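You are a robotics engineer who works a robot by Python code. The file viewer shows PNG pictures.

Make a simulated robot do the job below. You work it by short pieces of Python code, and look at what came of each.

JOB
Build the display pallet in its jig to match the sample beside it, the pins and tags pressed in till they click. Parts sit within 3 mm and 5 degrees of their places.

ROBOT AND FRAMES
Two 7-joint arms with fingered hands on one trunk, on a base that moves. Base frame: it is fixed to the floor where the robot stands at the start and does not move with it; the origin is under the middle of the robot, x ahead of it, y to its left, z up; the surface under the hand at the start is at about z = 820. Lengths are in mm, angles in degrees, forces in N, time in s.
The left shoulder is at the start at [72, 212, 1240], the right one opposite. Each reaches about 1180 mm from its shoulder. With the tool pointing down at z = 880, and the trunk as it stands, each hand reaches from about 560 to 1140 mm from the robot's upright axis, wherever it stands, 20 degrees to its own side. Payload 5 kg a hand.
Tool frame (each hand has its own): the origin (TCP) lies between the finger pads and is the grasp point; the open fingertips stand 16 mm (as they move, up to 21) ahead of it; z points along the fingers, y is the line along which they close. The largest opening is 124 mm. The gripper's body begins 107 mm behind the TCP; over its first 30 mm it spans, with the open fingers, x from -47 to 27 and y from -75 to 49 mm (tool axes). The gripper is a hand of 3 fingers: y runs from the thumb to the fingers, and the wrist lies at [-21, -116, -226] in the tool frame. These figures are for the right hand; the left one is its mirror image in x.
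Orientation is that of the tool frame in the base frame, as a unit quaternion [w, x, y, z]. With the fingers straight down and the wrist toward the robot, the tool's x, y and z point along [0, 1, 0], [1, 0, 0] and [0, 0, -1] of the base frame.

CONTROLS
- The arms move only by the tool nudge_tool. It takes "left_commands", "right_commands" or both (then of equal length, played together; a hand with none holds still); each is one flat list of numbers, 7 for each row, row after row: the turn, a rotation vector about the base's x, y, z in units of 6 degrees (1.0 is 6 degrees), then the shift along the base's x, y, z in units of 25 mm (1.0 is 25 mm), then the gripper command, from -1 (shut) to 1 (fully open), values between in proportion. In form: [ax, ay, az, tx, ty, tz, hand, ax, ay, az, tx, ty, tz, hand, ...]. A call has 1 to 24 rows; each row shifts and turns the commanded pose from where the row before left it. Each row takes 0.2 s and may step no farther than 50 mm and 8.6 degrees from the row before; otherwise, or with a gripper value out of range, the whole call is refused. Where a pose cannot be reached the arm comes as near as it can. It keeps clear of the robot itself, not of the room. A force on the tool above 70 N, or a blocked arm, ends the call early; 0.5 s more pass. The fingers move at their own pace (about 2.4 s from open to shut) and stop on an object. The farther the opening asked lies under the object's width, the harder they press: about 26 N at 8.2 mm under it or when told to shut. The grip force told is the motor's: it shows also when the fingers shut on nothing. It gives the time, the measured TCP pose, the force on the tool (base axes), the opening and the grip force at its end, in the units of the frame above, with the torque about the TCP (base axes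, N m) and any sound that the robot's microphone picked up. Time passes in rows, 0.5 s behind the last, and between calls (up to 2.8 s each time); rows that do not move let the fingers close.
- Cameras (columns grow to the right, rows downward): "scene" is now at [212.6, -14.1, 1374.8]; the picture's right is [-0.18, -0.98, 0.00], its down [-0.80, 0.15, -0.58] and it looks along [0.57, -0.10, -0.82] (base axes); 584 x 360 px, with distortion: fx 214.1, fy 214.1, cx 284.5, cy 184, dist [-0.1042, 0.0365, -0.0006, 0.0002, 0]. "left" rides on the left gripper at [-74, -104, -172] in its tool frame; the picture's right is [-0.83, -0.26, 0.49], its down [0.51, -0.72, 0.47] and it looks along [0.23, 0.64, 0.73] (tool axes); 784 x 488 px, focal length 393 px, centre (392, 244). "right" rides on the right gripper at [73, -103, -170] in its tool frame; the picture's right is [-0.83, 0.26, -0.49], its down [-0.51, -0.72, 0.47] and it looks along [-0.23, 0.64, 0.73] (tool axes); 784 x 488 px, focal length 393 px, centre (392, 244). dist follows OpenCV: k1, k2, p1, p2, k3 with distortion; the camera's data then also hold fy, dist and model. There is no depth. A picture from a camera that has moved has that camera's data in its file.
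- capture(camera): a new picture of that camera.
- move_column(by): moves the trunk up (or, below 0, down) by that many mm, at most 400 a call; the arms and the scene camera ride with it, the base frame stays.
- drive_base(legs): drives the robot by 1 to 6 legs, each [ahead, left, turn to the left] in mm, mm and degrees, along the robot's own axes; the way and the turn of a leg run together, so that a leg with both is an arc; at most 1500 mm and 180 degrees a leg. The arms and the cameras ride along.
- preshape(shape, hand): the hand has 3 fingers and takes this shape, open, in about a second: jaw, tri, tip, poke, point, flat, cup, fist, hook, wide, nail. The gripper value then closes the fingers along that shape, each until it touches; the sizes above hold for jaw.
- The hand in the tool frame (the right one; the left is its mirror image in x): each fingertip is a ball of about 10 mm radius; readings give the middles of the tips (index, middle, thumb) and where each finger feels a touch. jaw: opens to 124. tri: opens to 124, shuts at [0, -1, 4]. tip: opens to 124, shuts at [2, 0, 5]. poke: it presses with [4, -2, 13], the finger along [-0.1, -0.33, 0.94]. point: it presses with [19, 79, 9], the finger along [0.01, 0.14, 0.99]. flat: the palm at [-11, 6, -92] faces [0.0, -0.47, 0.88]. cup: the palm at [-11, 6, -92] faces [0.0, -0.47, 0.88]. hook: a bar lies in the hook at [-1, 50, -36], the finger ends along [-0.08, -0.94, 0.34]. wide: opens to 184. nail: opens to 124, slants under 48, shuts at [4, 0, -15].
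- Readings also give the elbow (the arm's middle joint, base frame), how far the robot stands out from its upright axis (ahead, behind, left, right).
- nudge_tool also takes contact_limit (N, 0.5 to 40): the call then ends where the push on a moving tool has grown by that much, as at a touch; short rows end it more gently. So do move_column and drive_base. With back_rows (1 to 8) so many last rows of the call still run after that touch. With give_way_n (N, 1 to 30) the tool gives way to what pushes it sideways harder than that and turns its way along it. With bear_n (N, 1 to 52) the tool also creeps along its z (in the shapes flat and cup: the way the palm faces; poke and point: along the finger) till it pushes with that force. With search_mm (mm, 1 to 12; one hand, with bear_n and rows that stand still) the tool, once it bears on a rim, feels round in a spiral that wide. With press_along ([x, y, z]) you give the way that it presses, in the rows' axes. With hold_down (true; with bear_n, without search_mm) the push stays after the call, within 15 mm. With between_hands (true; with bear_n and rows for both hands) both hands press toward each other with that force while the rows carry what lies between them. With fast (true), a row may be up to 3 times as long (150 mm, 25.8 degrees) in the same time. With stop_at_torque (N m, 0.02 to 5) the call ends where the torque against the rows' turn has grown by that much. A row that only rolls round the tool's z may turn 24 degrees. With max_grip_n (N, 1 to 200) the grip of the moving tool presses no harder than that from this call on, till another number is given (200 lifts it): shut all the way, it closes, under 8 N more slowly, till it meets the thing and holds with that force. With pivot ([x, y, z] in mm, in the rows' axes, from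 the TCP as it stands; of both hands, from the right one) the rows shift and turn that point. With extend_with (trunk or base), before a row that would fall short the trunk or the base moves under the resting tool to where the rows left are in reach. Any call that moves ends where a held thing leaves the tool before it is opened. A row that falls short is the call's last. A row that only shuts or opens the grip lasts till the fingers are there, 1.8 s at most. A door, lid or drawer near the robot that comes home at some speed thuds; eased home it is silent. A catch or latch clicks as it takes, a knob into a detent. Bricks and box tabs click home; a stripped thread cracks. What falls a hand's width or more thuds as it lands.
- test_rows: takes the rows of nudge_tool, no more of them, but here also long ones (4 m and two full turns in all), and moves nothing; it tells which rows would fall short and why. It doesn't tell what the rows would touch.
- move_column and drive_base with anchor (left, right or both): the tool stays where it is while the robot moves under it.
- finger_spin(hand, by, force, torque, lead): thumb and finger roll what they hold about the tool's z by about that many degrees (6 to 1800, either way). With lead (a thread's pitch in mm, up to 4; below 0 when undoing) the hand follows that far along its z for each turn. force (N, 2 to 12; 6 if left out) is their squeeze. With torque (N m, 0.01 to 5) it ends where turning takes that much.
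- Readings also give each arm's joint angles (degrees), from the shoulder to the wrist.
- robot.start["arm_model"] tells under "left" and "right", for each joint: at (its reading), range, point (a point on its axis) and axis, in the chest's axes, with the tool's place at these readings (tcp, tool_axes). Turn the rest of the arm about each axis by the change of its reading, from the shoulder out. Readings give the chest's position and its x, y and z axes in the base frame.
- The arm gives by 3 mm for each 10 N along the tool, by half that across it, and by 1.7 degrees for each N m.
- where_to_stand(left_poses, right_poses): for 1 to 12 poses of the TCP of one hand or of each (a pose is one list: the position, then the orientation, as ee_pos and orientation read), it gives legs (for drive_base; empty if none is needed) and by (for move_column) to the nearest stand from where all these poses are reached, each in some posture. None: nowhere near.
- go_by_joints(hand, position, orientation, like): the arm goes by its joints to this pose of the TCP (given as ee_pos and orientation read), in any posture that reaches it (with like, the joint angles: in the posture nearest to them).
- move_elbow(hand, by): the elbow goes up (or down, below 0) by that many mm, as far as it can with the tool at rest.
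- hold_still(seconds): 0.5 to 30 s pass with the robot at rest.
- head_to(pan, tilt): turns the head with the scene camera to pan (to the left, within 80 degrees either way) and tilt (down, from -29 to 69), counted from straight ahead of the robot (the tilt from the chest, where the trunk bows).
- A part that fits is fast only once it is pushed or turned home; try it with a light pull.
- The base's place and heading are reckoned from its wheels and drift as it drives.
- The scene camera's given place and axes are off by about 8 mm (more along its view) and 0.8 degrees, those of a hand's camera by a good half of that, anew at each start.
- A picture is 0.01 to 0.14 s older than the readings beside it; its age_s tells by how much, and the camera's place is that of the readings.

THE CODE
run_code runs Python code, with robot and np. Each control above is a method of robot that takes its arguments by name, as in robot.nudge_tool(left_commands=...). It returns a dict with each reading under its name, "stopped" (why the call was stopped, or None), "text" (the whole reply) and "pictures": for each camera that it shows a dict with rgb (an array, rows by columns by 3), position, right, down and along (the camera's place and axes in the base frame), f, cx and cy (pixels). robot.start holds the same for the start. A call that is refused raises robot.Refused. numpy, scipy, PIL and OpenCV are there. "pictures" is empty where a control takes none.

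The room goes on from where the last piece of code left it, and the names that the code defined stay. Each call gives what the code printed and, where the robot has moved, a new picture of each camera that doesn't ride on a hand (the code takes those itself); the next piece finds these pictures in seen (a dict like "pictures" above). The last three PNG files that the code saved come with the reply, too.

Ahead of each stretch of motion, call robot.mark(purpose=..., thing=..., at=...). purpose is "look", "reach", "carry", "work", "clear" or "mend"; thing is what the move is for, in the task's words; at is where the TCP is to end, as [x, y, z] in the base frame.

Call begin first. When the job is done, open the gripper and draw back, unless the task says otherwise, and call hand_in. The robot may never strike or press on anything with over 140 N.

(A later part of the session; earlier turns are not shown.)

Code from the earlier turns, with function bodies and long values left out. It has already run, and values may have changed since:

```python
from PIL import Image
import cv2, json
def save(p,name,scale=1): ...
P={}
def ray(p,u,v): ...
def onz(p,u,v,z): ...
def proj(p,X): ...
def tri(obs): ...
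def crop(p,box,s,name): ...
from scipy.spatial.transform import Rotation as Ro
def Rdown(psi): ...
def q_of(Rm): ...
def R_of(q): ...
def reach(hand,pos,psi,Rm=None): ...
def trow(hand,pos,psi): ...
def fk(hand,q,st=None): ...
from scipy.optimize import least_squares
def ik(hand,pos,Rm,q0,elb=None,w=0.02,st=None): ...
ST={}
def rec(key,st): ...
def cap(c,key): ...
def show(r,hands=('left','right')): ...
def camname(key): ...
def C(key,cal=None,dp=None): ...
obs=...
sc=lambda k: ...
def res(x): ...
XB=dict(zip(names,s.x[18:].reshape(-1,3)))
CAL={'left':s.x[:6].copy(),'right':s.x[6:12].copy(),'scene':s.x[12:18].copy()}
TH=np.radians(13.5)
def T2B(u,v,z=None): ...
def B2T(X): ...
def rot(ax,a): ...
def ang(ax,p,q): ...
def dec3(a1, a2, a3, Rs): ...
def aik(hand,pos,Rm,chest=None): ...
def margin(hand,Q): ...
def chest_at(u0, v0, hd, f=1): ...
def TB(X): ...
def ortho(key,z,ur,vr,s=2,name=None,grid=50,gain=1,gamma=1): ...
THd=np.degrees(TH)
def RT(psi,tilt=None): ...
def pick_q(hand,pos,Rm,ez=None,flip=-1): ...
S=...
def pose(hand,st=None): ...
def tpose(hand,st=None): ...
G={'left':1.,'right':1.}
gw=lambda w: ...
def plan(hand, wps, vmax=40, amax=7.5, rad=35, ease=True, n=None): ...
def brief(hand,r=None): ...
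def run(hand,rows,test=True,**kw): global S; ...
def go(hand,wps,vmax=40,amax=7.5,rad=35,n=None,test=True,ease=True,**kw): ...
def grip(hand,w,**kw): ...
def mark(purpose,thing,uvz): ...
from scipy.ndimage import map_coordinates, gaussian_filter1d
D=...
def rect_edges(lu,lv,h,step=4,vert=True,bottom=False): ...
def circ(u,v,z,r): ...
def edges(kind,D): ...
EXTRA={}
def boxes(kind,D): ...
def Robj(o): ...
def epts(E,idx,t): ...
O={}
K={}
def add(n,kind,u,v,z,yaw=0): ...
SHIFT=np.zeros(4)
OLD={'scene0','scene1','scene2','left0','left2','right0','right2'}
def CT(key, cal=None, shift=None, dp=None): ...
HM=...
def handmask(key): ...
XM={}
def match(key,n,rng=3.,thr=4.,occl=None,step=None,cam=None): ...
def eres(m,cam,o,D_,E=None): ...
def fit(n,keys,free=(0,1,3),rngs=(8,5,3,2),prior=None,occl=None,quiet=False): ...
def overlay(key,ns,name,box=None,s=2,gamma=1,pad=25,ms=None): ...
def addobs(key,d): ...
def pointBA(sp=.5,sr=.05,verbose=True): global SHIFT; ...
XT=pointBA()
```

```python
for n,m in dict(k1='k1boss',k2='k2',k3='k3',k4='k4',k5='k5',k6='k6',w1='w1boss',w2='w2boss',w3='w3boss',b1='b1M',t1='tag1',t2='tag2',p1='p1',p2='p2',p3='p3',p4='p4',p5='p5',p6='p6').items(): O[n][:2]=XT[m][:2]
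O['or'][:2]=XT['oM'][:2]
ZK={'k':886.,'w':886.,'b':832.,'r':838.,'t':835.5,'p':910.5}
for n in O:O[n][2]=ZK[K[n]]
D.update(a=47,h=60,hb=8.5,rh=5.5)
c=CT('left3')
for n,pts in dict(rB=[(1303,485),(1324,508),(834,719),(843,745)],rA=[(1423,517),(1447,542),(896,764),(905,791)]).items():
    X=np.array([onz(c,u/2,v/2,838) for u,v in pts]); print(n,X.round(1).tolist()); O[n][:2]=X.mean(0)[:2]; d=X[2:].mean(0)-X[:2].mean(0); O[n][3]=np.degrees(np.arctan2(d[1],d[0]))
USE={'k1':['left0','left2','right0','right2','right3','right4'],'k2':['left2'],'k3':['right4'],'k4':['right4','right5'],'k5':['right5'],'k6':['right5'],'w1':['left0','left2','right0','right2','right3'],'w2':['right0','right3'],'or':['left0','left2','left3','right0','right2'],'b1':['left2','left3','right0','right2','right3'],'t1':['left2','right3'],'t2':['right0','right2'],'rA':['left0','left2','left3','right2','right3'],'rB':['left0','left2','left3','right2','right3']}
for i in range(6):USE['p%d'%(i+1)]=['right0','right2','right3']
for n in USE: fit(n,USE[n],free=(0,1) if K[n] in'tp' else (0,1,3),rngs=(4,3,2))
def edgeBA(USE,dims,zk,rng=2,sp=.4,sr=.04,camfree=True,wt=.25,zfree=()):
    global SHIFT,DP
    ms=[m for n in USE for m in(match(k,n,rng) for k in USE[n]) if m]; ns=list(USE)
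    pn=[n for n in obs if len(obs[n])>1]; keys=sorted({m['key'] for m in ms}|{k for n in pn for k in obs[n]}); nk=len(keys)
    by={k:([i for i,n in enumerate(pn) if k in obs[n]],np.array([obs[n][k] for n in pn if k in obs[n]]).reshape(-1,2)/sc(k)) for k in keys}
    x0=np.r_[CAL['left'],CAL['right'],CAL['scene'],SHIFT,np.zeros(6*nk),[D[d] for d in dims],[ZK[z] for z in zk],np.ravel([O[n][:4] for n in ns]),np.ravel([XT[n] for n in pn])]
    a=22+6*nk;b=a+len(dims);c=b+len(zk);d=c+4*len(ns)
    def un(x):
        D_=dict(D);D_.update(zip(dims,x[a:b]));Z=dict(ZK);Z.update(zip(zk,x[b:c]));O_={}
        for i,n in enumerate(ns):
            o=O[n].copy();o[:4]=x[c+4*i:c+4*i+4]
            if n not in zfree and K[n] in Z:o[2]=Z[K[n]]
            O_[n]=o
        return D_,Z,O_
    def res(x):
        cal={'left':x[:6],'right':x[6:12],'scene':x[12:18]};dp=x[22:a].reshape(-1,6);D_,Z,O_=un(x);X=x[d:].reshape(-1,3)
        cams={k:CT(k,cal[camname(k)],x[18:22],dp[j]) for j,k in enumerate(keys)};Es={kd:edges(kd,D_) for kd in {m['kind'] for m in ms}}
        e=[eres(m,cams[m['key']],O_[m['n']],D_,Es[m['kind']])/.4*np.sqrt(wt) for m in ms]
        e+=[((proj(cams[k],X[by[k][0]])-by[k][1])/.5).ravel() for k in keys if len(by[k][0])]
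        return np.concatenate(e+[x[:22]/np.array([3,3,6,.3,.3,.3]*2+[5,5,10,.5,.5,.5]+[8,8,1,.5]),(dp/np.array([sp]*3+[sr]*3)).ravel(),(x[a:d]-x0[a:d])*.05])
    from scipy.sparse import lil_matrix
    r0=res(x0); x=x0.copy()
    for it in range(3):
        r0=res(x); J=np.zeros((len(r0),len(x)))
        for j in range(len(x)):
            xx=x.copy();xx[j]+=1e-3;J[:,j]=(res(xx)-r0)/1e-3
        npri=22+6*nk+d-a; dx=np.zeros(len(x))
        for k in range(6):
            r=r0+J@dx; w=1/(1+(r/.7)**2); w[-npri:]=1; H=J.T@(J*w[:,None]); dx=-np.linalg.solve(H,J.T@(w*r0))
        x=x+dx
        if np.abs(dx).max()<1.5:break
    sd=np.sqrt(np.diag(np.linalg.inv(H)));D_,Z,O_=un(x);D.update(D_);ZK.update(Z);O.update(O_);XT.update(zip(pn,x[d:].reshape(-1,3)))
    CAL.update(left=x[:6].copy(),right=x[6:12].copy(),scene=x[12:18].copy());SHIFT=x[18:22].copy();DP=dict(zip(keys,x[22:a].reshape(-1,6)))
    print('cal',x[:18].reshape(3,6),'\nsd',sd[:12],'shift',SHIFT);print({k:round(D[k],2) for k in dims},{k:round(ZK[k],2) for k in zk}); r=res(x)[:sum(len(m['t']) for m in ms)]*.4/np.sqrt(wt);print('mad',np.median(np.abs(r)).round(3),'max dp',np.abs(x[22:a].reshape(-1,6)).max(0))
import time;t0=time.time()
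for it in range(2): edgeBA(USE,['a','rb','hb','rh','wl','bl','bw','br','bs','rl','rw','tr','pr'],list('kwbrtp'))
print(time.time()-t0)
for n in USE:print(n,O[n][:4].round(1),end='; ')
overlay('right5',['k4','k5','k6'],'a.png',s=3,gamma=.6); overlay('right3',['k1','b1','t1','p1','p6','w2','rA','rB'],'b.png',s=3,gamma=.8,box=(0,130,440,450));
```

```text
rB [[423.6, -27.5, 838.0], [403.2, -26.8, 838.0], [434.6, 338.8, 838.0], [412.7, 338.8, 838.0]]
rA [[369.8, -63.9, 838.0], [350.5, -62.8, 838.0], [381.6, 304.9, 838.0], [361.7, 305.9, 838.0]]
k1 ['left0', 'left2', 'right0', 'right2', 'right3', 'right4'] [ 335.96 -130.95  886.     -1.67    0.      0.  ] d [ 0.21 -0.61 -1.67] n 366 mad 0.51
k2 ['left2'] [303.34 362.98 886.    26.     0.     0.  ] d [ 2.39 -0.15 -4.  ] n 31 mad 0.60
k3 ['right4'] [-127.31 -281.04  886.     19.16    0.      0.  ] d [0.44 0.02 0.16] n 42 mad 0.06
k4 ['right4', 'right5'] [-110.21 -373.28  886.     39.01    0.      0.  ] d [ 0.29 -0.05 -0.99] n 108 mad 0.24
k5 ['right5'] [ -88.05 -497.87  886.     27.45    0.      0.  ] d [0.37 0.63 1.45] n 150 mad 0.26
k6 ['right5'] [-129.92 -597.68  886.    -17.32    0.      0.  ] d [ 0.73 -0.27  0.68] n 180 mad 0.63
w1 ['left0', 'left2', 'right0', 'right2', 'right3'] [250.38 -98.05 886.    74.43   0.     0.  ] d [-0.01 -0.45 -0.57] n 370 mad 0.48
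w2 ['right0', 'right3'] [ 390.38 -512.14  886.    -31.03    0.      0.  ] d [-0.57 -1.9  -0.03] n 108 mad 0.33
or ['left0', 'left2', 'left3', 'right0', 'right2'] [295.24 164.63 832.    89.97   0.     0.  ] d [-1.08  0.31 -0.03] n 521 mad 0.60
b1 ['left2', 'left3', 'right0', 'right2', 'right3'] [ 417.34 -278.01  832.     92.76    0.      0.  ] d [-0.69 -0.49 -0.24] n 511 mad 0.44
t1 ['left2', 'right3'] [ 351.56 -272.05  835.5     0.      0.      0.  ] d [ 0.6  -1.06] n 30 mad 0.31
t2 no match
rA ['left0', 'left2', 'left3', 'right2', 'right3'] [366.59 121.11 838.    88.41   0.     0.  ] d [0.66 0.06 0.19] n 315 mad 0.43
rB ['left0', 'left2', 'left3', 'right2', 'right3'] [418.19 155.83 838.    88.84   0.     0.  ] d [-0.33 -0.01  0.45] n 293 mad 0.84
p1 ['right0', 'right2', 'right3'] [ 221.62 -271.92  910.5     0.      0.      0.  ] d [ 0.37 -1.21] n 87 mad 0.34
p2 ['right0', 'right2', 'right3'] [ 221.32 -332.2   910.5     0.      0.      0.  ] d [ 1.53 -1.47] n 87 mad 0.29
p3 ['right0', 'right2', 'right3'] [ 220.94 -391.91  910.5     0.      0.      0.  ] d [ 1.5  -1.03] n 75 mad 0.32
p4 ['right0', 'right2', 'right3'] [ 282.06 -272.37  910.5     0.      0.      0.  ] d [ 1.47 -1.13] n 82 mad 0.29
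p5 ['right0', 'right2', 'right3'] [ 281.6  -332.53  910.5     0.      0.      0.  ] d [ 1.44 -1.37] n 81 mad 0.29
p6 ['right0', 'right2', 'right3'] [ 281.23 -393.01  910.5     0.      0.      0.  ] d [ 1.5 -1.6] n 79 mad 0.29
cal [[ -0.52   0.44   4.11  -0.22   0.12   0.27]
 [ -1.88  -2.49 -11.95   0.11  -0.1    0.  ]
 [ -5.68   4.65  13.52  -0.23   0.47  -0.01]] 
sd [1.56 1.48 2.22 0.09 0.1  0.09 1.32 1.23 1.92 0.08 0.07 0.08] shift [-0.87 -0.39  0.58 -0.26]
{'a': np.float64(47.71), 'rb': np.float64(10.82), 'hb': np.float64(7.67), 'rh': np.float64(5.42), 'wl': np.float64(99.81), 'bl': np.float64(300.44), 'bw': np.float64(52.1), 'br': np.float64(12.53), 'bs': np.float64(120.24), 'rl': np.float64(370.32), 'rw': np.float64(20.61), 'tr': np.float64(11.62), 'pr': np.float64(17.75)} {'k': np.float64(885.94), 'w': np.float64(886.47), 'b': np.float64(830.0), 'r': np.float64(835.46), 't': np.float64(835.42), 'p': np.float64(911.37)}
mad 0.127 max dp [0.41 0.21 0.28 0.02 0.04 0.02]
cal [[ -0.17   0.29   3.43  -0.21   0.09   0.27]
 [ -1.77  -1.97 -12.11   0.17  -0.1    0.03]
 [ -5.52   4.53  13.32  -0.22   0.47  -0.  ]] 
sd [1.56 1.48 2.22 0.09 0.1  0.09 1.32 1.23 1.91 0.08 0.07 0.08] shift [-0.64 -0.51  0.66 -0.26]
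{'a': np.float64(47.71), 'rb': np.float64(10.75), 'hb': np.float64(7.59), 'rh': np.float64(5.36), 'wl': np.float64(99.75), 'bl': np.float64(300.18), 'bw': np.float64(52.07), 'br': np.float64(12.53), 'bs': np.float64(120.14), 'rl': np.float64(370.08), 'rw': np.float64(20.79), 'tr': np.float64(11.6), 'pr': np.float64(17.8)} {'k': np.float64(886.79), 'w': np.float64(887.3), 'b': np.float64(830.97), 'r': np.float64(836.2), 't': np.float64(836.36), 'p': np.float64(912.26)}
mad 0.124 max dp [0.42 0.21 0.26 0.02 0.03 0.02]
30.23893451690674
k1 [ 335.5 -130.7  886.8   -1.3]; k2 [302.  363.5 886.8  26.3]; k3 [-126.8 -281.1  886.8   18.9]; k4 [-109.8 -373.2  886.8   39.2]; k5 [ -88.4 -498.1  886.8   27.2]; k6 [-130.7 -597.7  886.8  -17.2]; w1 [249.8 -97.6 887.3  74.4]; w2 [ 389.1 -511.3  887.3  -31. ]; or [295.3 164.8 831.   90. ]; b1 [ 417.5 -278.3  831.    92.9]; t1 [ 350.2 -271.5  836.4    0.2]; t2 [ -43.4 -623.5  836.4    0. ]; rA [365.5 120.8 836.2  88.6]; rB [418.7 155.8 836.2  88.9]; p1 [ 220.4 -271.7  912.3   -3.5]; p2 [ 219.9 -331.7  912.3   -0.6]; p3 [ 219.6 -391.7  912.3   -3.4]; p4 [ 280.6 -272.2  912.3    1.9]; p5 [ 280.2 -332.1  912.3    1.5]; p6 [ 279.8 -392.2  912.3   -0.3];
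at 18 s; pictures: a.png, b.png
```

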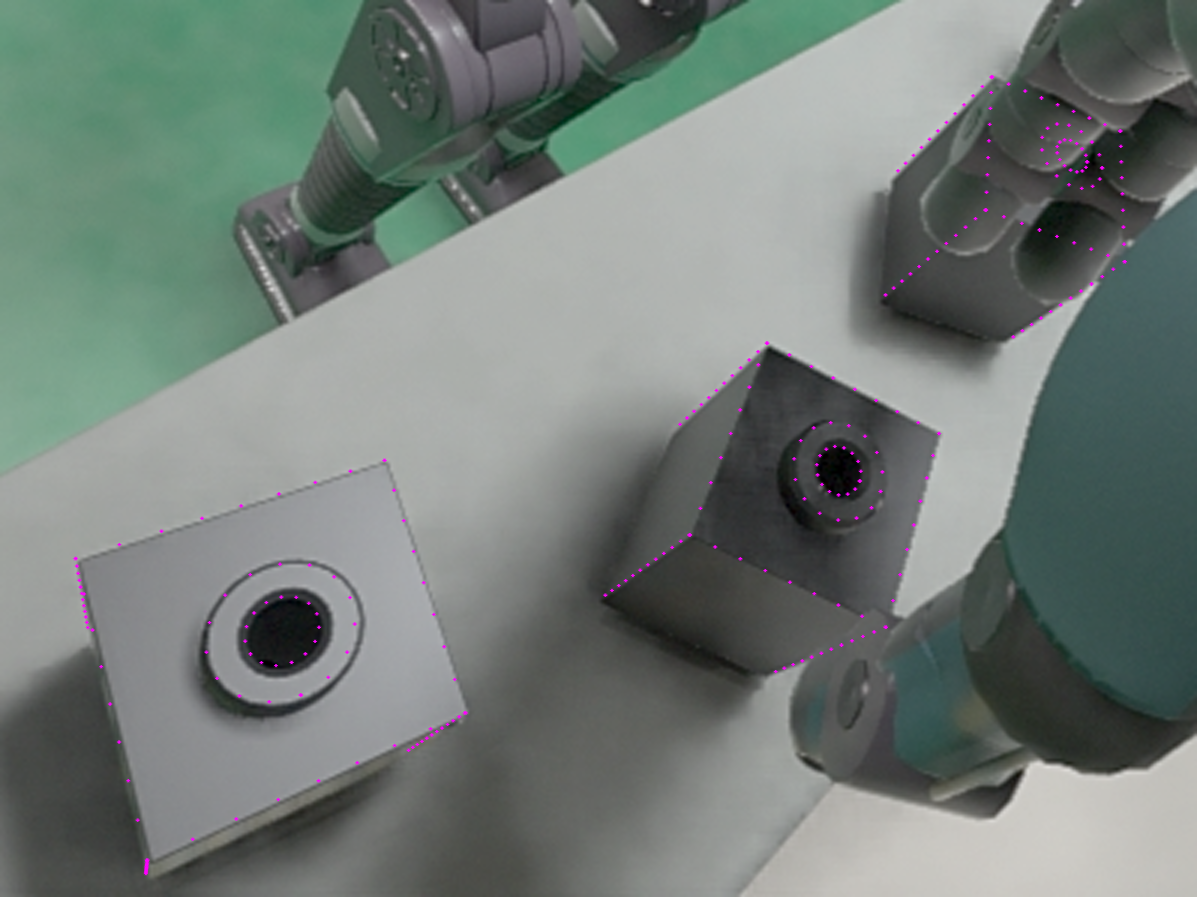

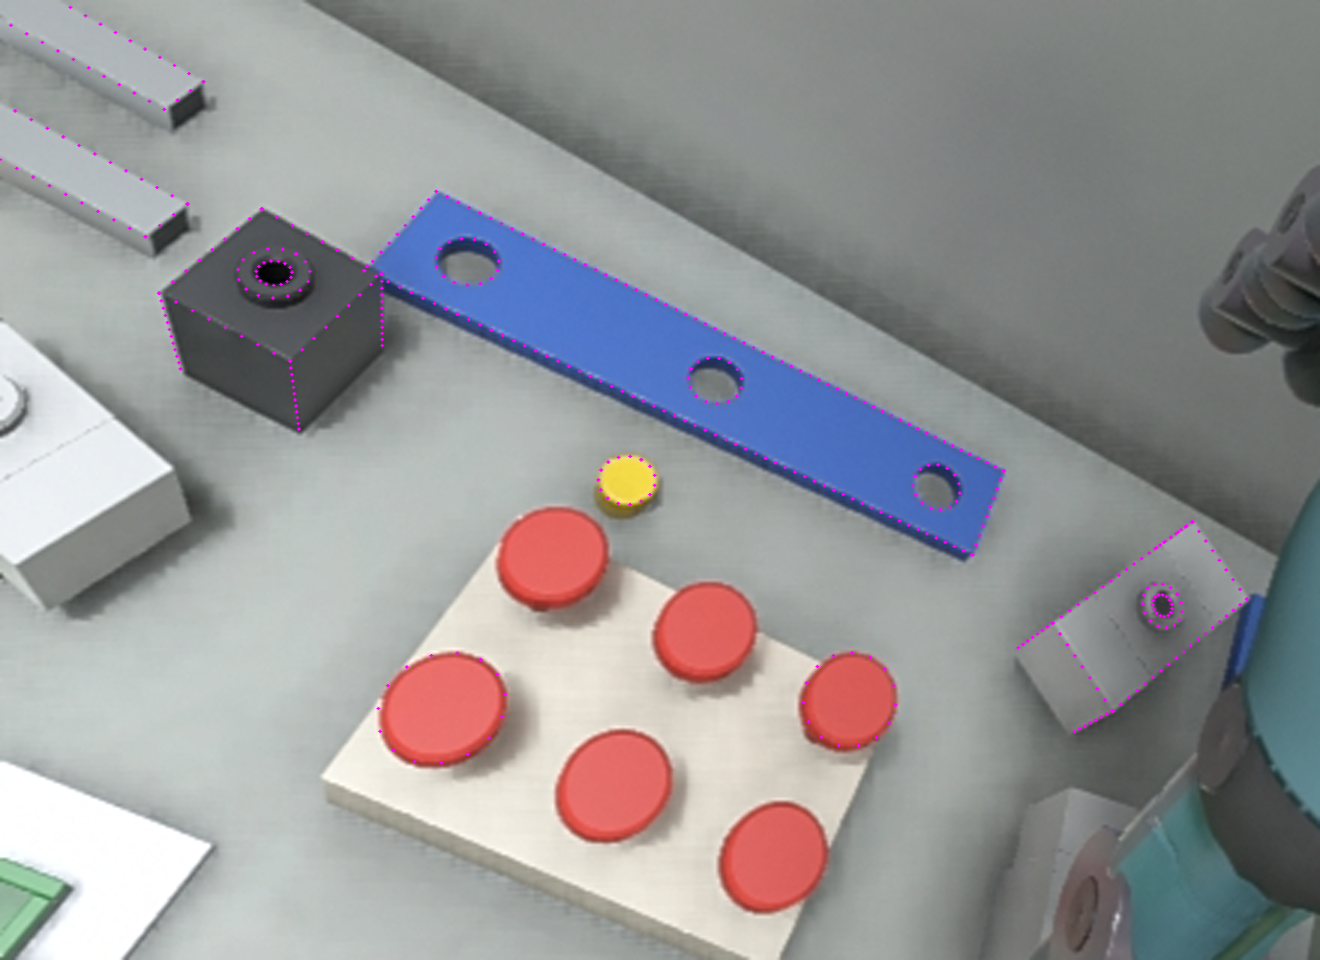

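```python
def tcp_for(hand,u,v,psi,off=(-1.5,-0.9)):
    # TCP so that tool point off (right-hand sense) lies over u,v
    a=np.radians(psi); x=np.array([-np.sin(a),np.cos(a)]); y=np.array([np.cos(a),np.sin(a)]); ox=off[0]*(1 if hand=='right' else -1)
    return np.array([u,v])-ox*x-off[1]*y
o=O['k5'];psi=o[3]+90;uv=tcp_for('right',o[0],o[1],psi)
go('right',[(*uv,915,psi,72),(*uv,868,psi,72)],vmax=25)
grip('right',38); print(S['right_fingertips'])
save(cap('right','right6'),'a.png',1.5)
```

```text
t=19.4 right uvz,psi [ -91.9 -499.8  867.5  117.2] tilt 0.4 F [0.8 0.2 0.5] T [0.0, -0.01, -0.01] w 71.7 g 0.1 q [ 14  64 -27 115  96 -81 -88] elb [-400 -815 1154] stop=None
    right joints allow a turn about the tool's z of: [200.0, -130.0]
t=20.9 right uvz,psi [ -92.  -499.8  867.5  117.2] tilt 0.4 F [-0.4  0.4 -0.2] T [-0.01, 0.0, 0.02] w 42.1 g 17.2 q [ 14  64 -27 115  96 -81 -88] elb [-400 -815 1154] stop=None
    left_mean force: [-0.08, 0.05, -0.26]
    right_mean force: [-0.14, 0.09, -0.11]
    right_touch: [[9.1, 22.8, 4.9], [-15.0, 23.0, 5.4], [0.6, -24.8, 3.6]]
    right joints allow a turn about the tool's z of: [200.0, -130.0]
[[9.4, 30.1, 4.1], [-15.4, 30.0, 4.9], [-0.2, -32.8, 3.2]]
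at 21 s; pictures: scene, a.png
```

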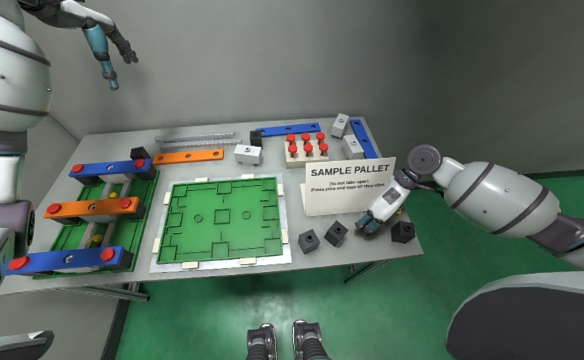

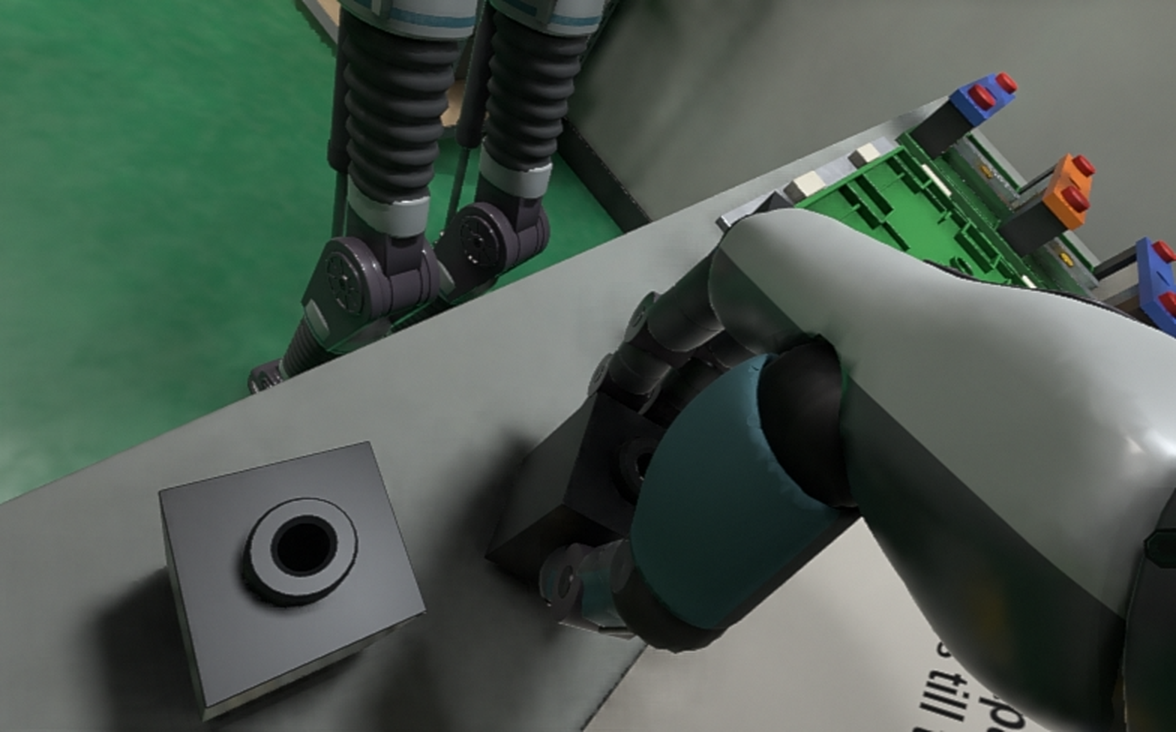

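```python
XM['right6']=[np.array([(660,390),(630,470),(628,535),(545,540),(530,600),(560,650),(700,680),(800,400)])*2/1.5]
k6=O['k6'].copy(); fit('k6','right6',free=(0,1,2,3),rngs=(5,3,2)); O['k6']=k6
fit('k5','right6',free=(0,1,3),rngs=(5,3,2))
def inhand(hand,n,st=None):
    p,Rm=pose(hand,st); Rz=Ro.from_euler('z',-TH).as_matrix(); pt=B2T(p); Rt=Rz@Rm
    return Rt.T@(O[n][:3]-pt), Rt.T@Robj(O[n])
ih=inhand('right','k5');print(ih)
overlay('right6',['k5','k6'],'a.png',s=3,gamma=.5);
```

```text
k6 ['right6'] [-131.44 -597.75  885.85  -17.13    0.      0.  ] d [-0.79  0.   -0.95  0.1 ] n 252 mad 0.22
k5 ['right6'] [ -88.75 -499.1   886.79   27.16    0.      0.  ] d [-0.37 -0.99 -0.01] n 75 mad 0.26
(array([ -3.25,  -0.73, -19.3 ]), array([[-1.  , -0.  , -0.  ],
       [-0.  ,  1.  ,  0.01],
       [ 0.  ,  0.01, -1.  ]]))
at 21 s; pictures: a.png
```

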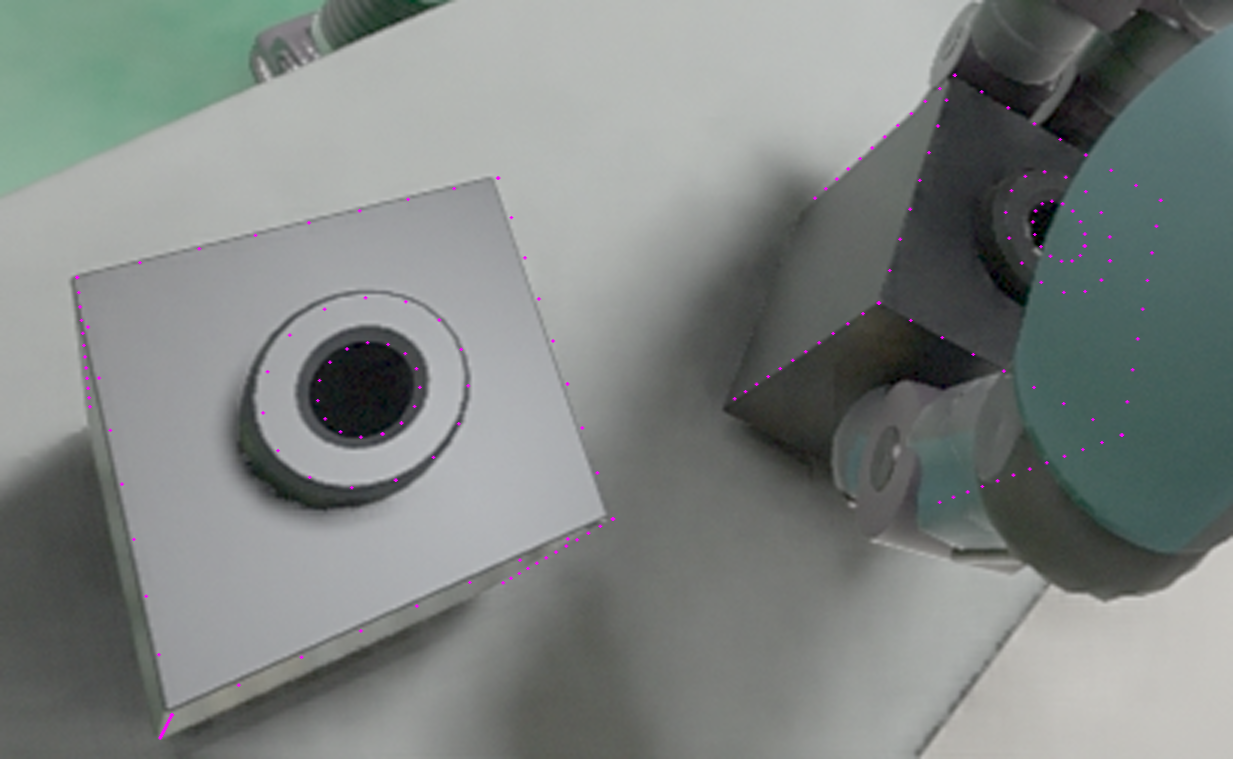

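```python
IH={'right':('k5',ih)}
mark('carry','black block',(117,-170,873))
go('right',[(-92,-500,975),(-70,-220,990,90),(117,-170,950,90)],rad=60)
save(cap('right','right7'),'a.png',2)
```

```text
t=24.6 right uvz,psi [ 118.8 -167.8  949.1   90.2] tilt 0.3 F [ 0.3  0.7 -1.4] T [-0.01, 0.03, 0.0] w 42.1 g 13.5 q [ 45  26 -44 103  70 -83 -39] elb [-160 -576 1041] stop=None
    right_touch: [[8.4, 23.2, 4.8], [-16.0, 22.1, 5.5], [-0.1, -26.1, 2.5]]
    right joints allow a turn about the tool's z of: [160.0, -160.0]
at 25 s; pictures: scene, a.png
```

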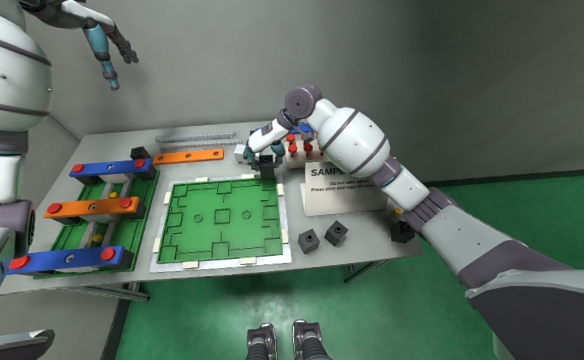

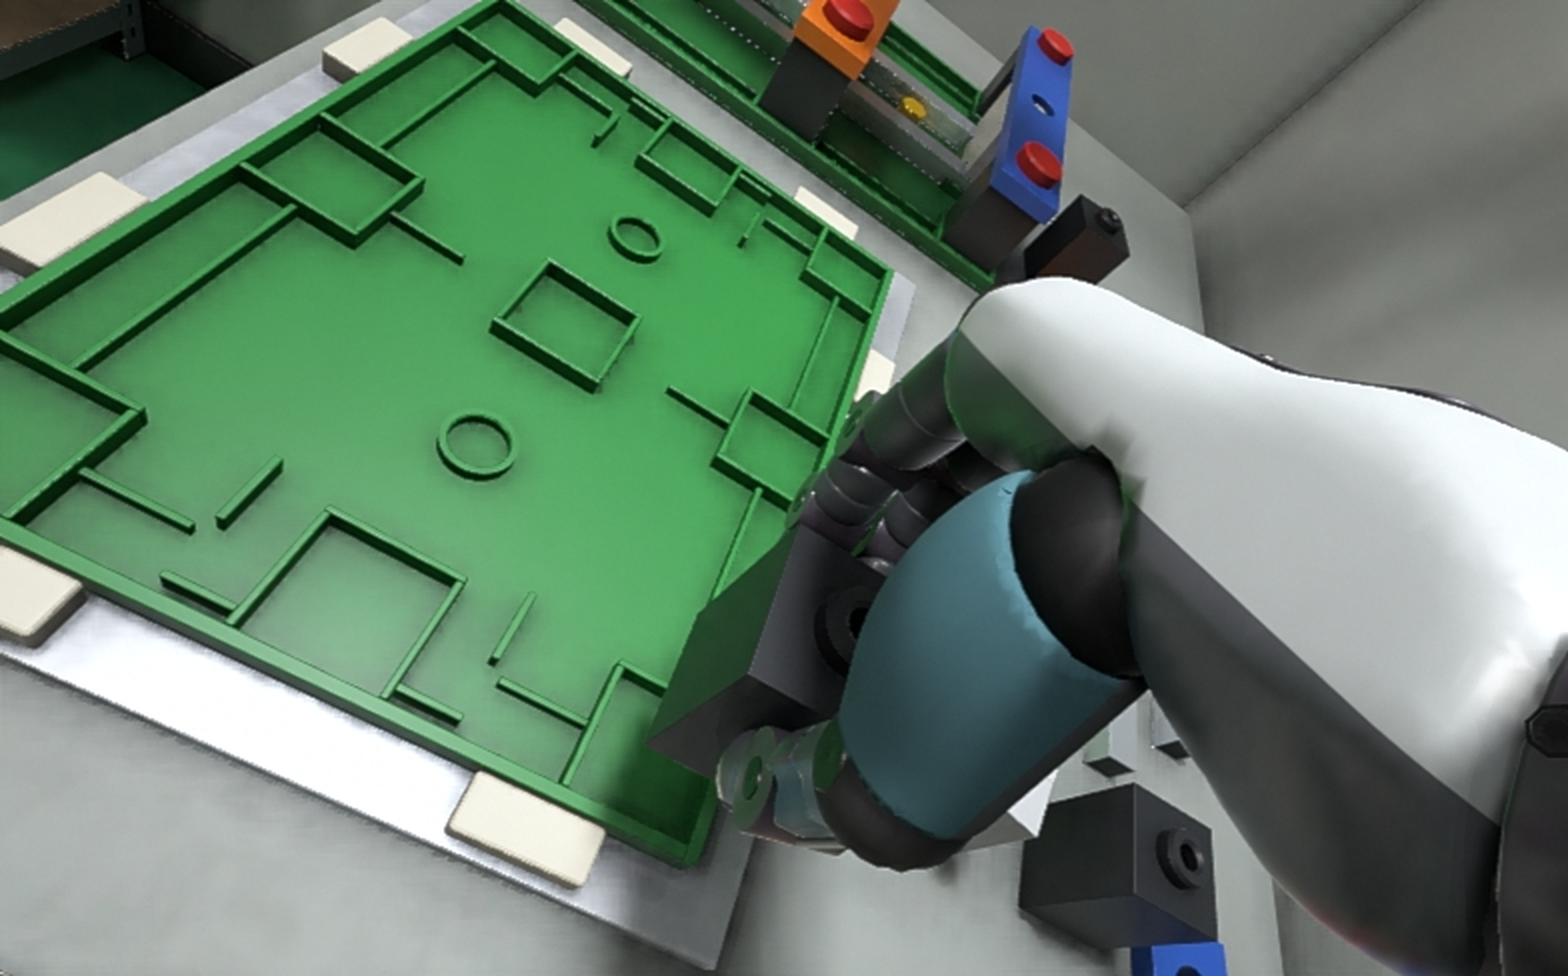

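```python
ortho('right7',837,(-160,160),(-215,215),3.6,'a.png',grid=0)
cap('scene','scene7')
def armpts(hand,st=None):
    st=S if st is None else st
    t,Rt,pts=fk(hand,st[hand+'_joint angles'],st); return np.array([B2T(p) for p in pts])
A=armpts('right'); print(A)
c=CT('scene7'); im=cv2.resize(P['scene7']['rgb'],None,fx=5,fy=5,interpolation=cv2.INTER_CUBIC)
d=(A[4]-A[5])/300
for s_,r_ in[(0,50),(60,40),(110,60),(160,72),(210,70),(260,50),(300,45),(360,45)]:
    X=A[5]+d*s_; w=X-c['position'];w/=np.linalg.norm(w); n=np.cross(w,d);n/=np.linalg.norm(n)
    for sg in(-1,0,1): cv2.circle(im,tuple((proj(c,X+sg*n*r_)*5).astype(int).tolist()),4,(255,0,255),-1)
cv2.circle(im,tuple((proj(c,A[3])*5).astype(int).tolist()),6,(255,255,0),-1)
Image.fromarray(im[350:1400,1150:2500]).save('b.png')
```

```text
[[-447.7  -305.68 1376.1 ]
 [-448.41 -389.38 1376.11]
 [-370.19 -452.75 1273.8 ]
 [-160.15 -578.62 1042.52]
 [ -46.59 -491.22 1069.31]
 [ 141.4  -282.7  1175.85]
 [ 141.24 -249.78 1131.78]]
at 25 s; pictures: a.png, b.png
```

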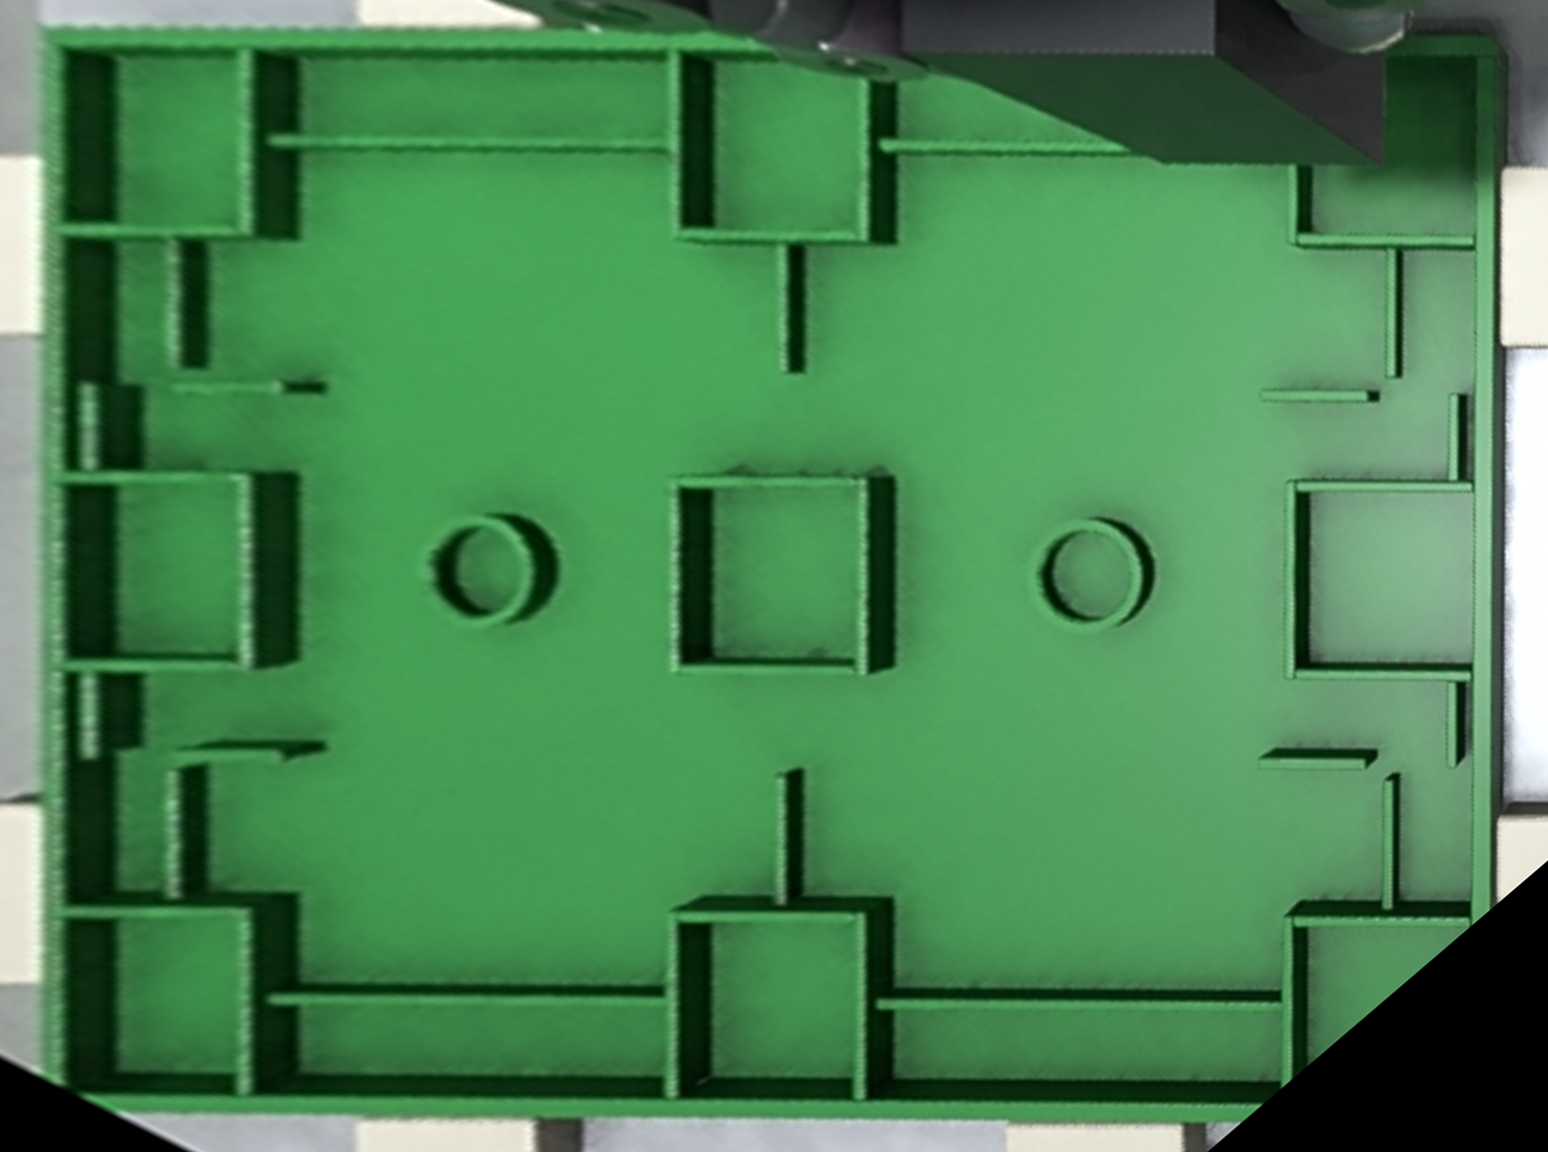

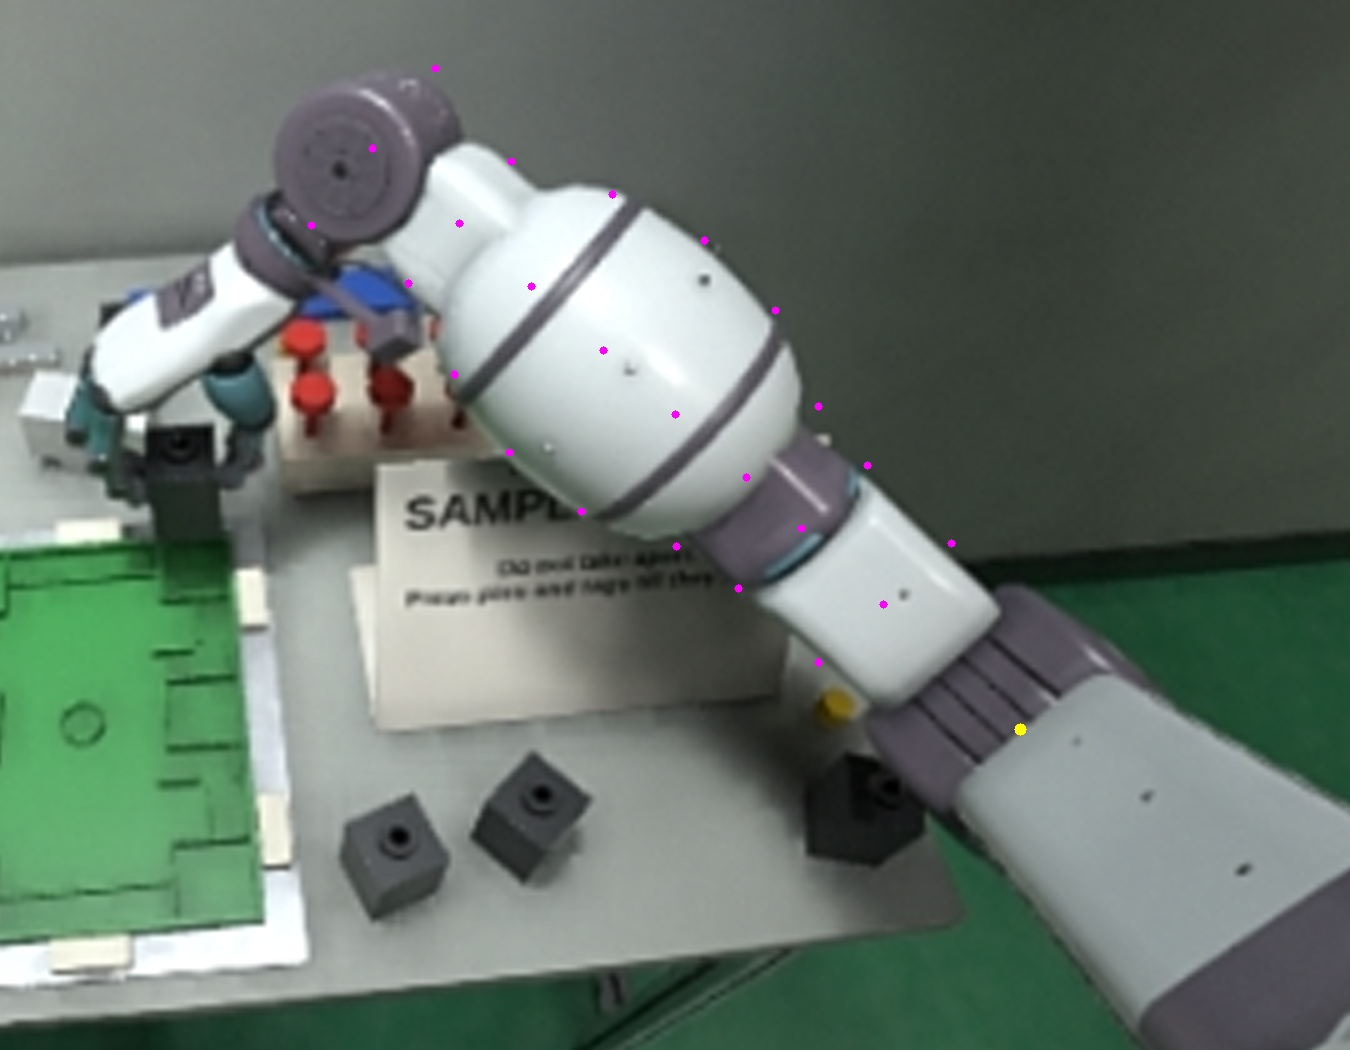

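```python
D.update(pi=24.5,po=27.3,tu=150.,tv=200.,pu=120.,pv=170.,ri=12.5,ro=15.3,rz=-2.,rv=85.,gi=49.5,go=52.,gz=0.)
UP=np.array([0,0,1.])
def L(a,b,z=0): return ('l',np.array([*a,z],float),np.array([*b,z],float),UP,UP)
def tray_edges(D):
    E=[];tu,tv=D['tu'],D['tv']
    for s in(1,-1):
        for a,b in[(-1,-.62),(-.28,.28),(.62,1)]: E+=[L((s*tu,a*tv),(s*tu,b*tv))]
        for a,b in[(-1,-.8),(-.4,.4),(.8,1)]: E+=[L((a*tu,s*tv),(b*tu,s*tv))]
    for i in(-1,0,1):
        for j in(-1,0,1):
            cu,cv=i*D['pu'],j*D['pv']; h=D['pi']
            for s in(1,-1):
                for r in(D['pi'],D['po']):
                    if r==D['pi'] or s!=i: E.append(L((cu+s*r,cv-h),(cu+s*r,cv+h)))
                    if r==D['pi'] or s!=j: E.append(L((cu-h,cv+s*r),(cu+h,cv+s*r)))
    for s in(1,-1):
        E+=circ(0,s*D['rv'],D['rz'],D['ri'])+circ(0,s*D['rv'],D['rz'],D['ro'])
        for t in(1,-1):
            for r in(D['gi'],D['go']): E.append(L((t*r,s*136),(t*r,s*163),D['gz']))
    return E
EXTRA['y']=tray_edges
add('tray','y',0,0,839,-.35); ZK['y']=839.
# the held block in this picture
def held(hand,st=None):
    n,(t,Rr)=IH[hand]; p,Rm=pose(hand,st); Rt=Ro.from_euler('z',-TH).as_matrix()@Rm; X=B2T(p)+Rt@t; Rw=Rt@Rr
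    yaw=np.degrees(np.arctan2(Rw[1,0]-Rw[0,1],Rw[0,0]+Rw[1,1])); rv=Ro.from_matrix(Rw@Ro.from_euler('z',-yaw,degrees=True).as_matrix()).as_rotvec(degrees=True)
    O[n]=np.r_[X,yaw,rv[:2]]; return O[n]
K5OLD=O['k5'].copy(); print(held('right'))
HM2=np.array([(1568,450),(1400,375),(1060,265),(970,285),(850,400),(785,510),(800,545),(880,560),(835,650),(830,715),(725,725),(705,790),(740,850),(900,885),(1050,800),(1140,700),(1330,976),(1568,976)])/2
HM_OPEN=HM.copy()
def handmask(key):
    m=np.zeros(P[key]['rgb'].shape[:2],np.uint8); h=camname(key)
    if h!='scene':
        H=(HM2 if ST[key][h+'_gripper_width']<56 else HM_OPEN).copy()
        if h=='left':H[:,0]=784-H[:,0]
        cv2.fillPoly(m,[H.astype(np.int32)],1)
    for poly in XM.get(key,[]): cv2.fillPoly(m,[(np.array(poly)/2).astype(np.int32)],1)
    return m
fit('tray','right7',free=(0,1,2,3),rngs=(2,1.5,1.5))
def fitdims(n,keys,dims,free=(0,1,2,3),rng=1.5,it=2):
    free=list(free);cams={k:CT(k) for k in keys}
    for _ in range(it):
        ms=[m for m in(match(k,n,rng) for k in keys) if m]
        def f(x):
            o=O[n].copy();o[free]=x[:len(free)];D_=dict(D);D_.update(zip(dims,x[len(free):]));E=edges(K[n],D_)
            return np.concatenate([eres(m,cams[m['key']],o,D_,E) for m in ms])
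        s=least_squares(f,np.r_[O[n][free],[D[d] for d in dims]],loss='cauchy',f_scale=.4);O[n][free]=s.x[:len(free)];D.update(zip(dims,s.x[len(free):]))
    print(n,O[n],{d:round(float(D[d]),2) for d in dims},'mad',np.median(np.abs(s.fun)).round(2),len(s.fun))
fitdims('tray',['right7'],['pi','po','tu','tv','ri','ro','rz','gi','go'],free=(0,1,2,3,4,5))
overlay('right7',['tray','k5'],'a.png',s=3.3,box=(0,90,460,450),gamma=.7);
def sign_dist(X):
    # distance of points to the sign's sheet
    a=np.array([-25,-290.5,823.]);e1=np.array([0,-300.,0]);e2=np.array([100,0,175.]);X=np.atleast_2d(X)-a
    s=np.clip(X@e1/(e1@e1),0,1);t=np.clip(X@e2/(e2@e2),0,1);return np.linalg.norm(X-np.outer(s,e1)-np.outer(t,e2),axis=1)
FS=np.array([0,30,60,85,110,135,160,185,210,235,260,300,350,400.]);FR=np.interp(FS,[0,60,110,160,210,260,300,400],[52,42,60,73,71,50,42,48])
def spheres(hand,q,st=None):
    t,Rt,pts=fk(hand,q,st);A=np.array([B2T(p) for p in pts]);d=(A[4]-A[5])/300;sx=1 if hand=='right' else -1
    X=[A[5]+d*s for s in FS]+[A[3]]+[A[3]+(A[1]-A[3])*f for f in(.25,.5)]+[B2T(t+Rt@[sx*76,-108,-185])]; return np.array(X),np.r_[FR,62,65,70,25]
def clear(hand,q=None):
    X,Rr=spheres(hand,S[hand+'_joint angles'] if q is None else q)
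    sg=sign_dist(X)-Rr; lo=np.array([-170,275,800]);hi=np.array([240,585,918]); sm=np.linalg.norm(X-np.clip(X,lo,hi),axis=1)-Rr
    return dict(sign=round(sg[:-1].min()),cam_sign=round(sg[-1]),sample=round(sm.min()),low=round((X[:,2]-Rr).min()))
def survey(hand,uvz,psi,ezs=(1000,1100,1200,1300)):
    Q,E,W=aik(hand,T2B(*uvz),psi if isinstance(psi,np.ndarray) else RT(psi)); ok=(Q[:,5]<0)&((np.array([B2T(e)[1] for e in E])-B2T(W)[1])*(1 if hand=='left' else -1)>-50); Q,E=Q[ok],E[ok]
    for ez in ezs:
        i=np.argmin(np.abs(E[:,2]-ez)); print('  ',hand,uvz,'elb',B2T(E[i]).round(),Q[i].round(),clear(hand,Q[i]))
print(clear('right')); survey('right',(117,-170,873),90)
```

```text
[ 122.12 -168.42  968.39    0.12   -0.58    0.15]
tray ['right7'] [  0.37  -0.05 838.77  -0.38   0.     0.  ] d [ 0.37 -0.05 -0.23 -0.03] n 881 mad 0.29
tray [  0.24  -0.37 839.01  -0.43   0.01  -0.23] {'pi': 24.81, 'po': 27.12, 'tu': 149.99, 'tv': 199.47, 'ri': 12.63, 'ro': 15.91, 'rz': -3.6, 'gi': 49.42, 'go': 51.92} mad 0.19 938
{'sign': 51, 'cam_sign': 117, 'sample': 562, 'low': 981}
   right (117, -170, 873) elb [-202. -551.  998.] [ 37.  22. -39.  98.  64. -82. -47.] {'sign': 2, 'cam_sign': 45, 'sample': 537, 'low': 934}
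   right (117, -170, 873) elb [-136. -633. 1106.] [ 55.  34. -66.  98.  78. -62. -40.] {'sign': 27, 'cam_sign': 45, 'sample': 537, 'low': 1021}
   right (117, -170, 873) elb [ -91. -653. 1194.] [ 71.  37. -88.  98.  89. -48. -38.] {'sign': 57, 'cam_sign': 45, 'sample': 537, 'low': 1033}
   right (117, -170, 873) elb [ -44. -636. 1301.] [  89.   34. -113.   98.  104.  -32.  -41.] {'sign': 67, 'cam_sign': 45, 'sample': 537, 'low': 1033}
at 25 s; pictures: a.png
```

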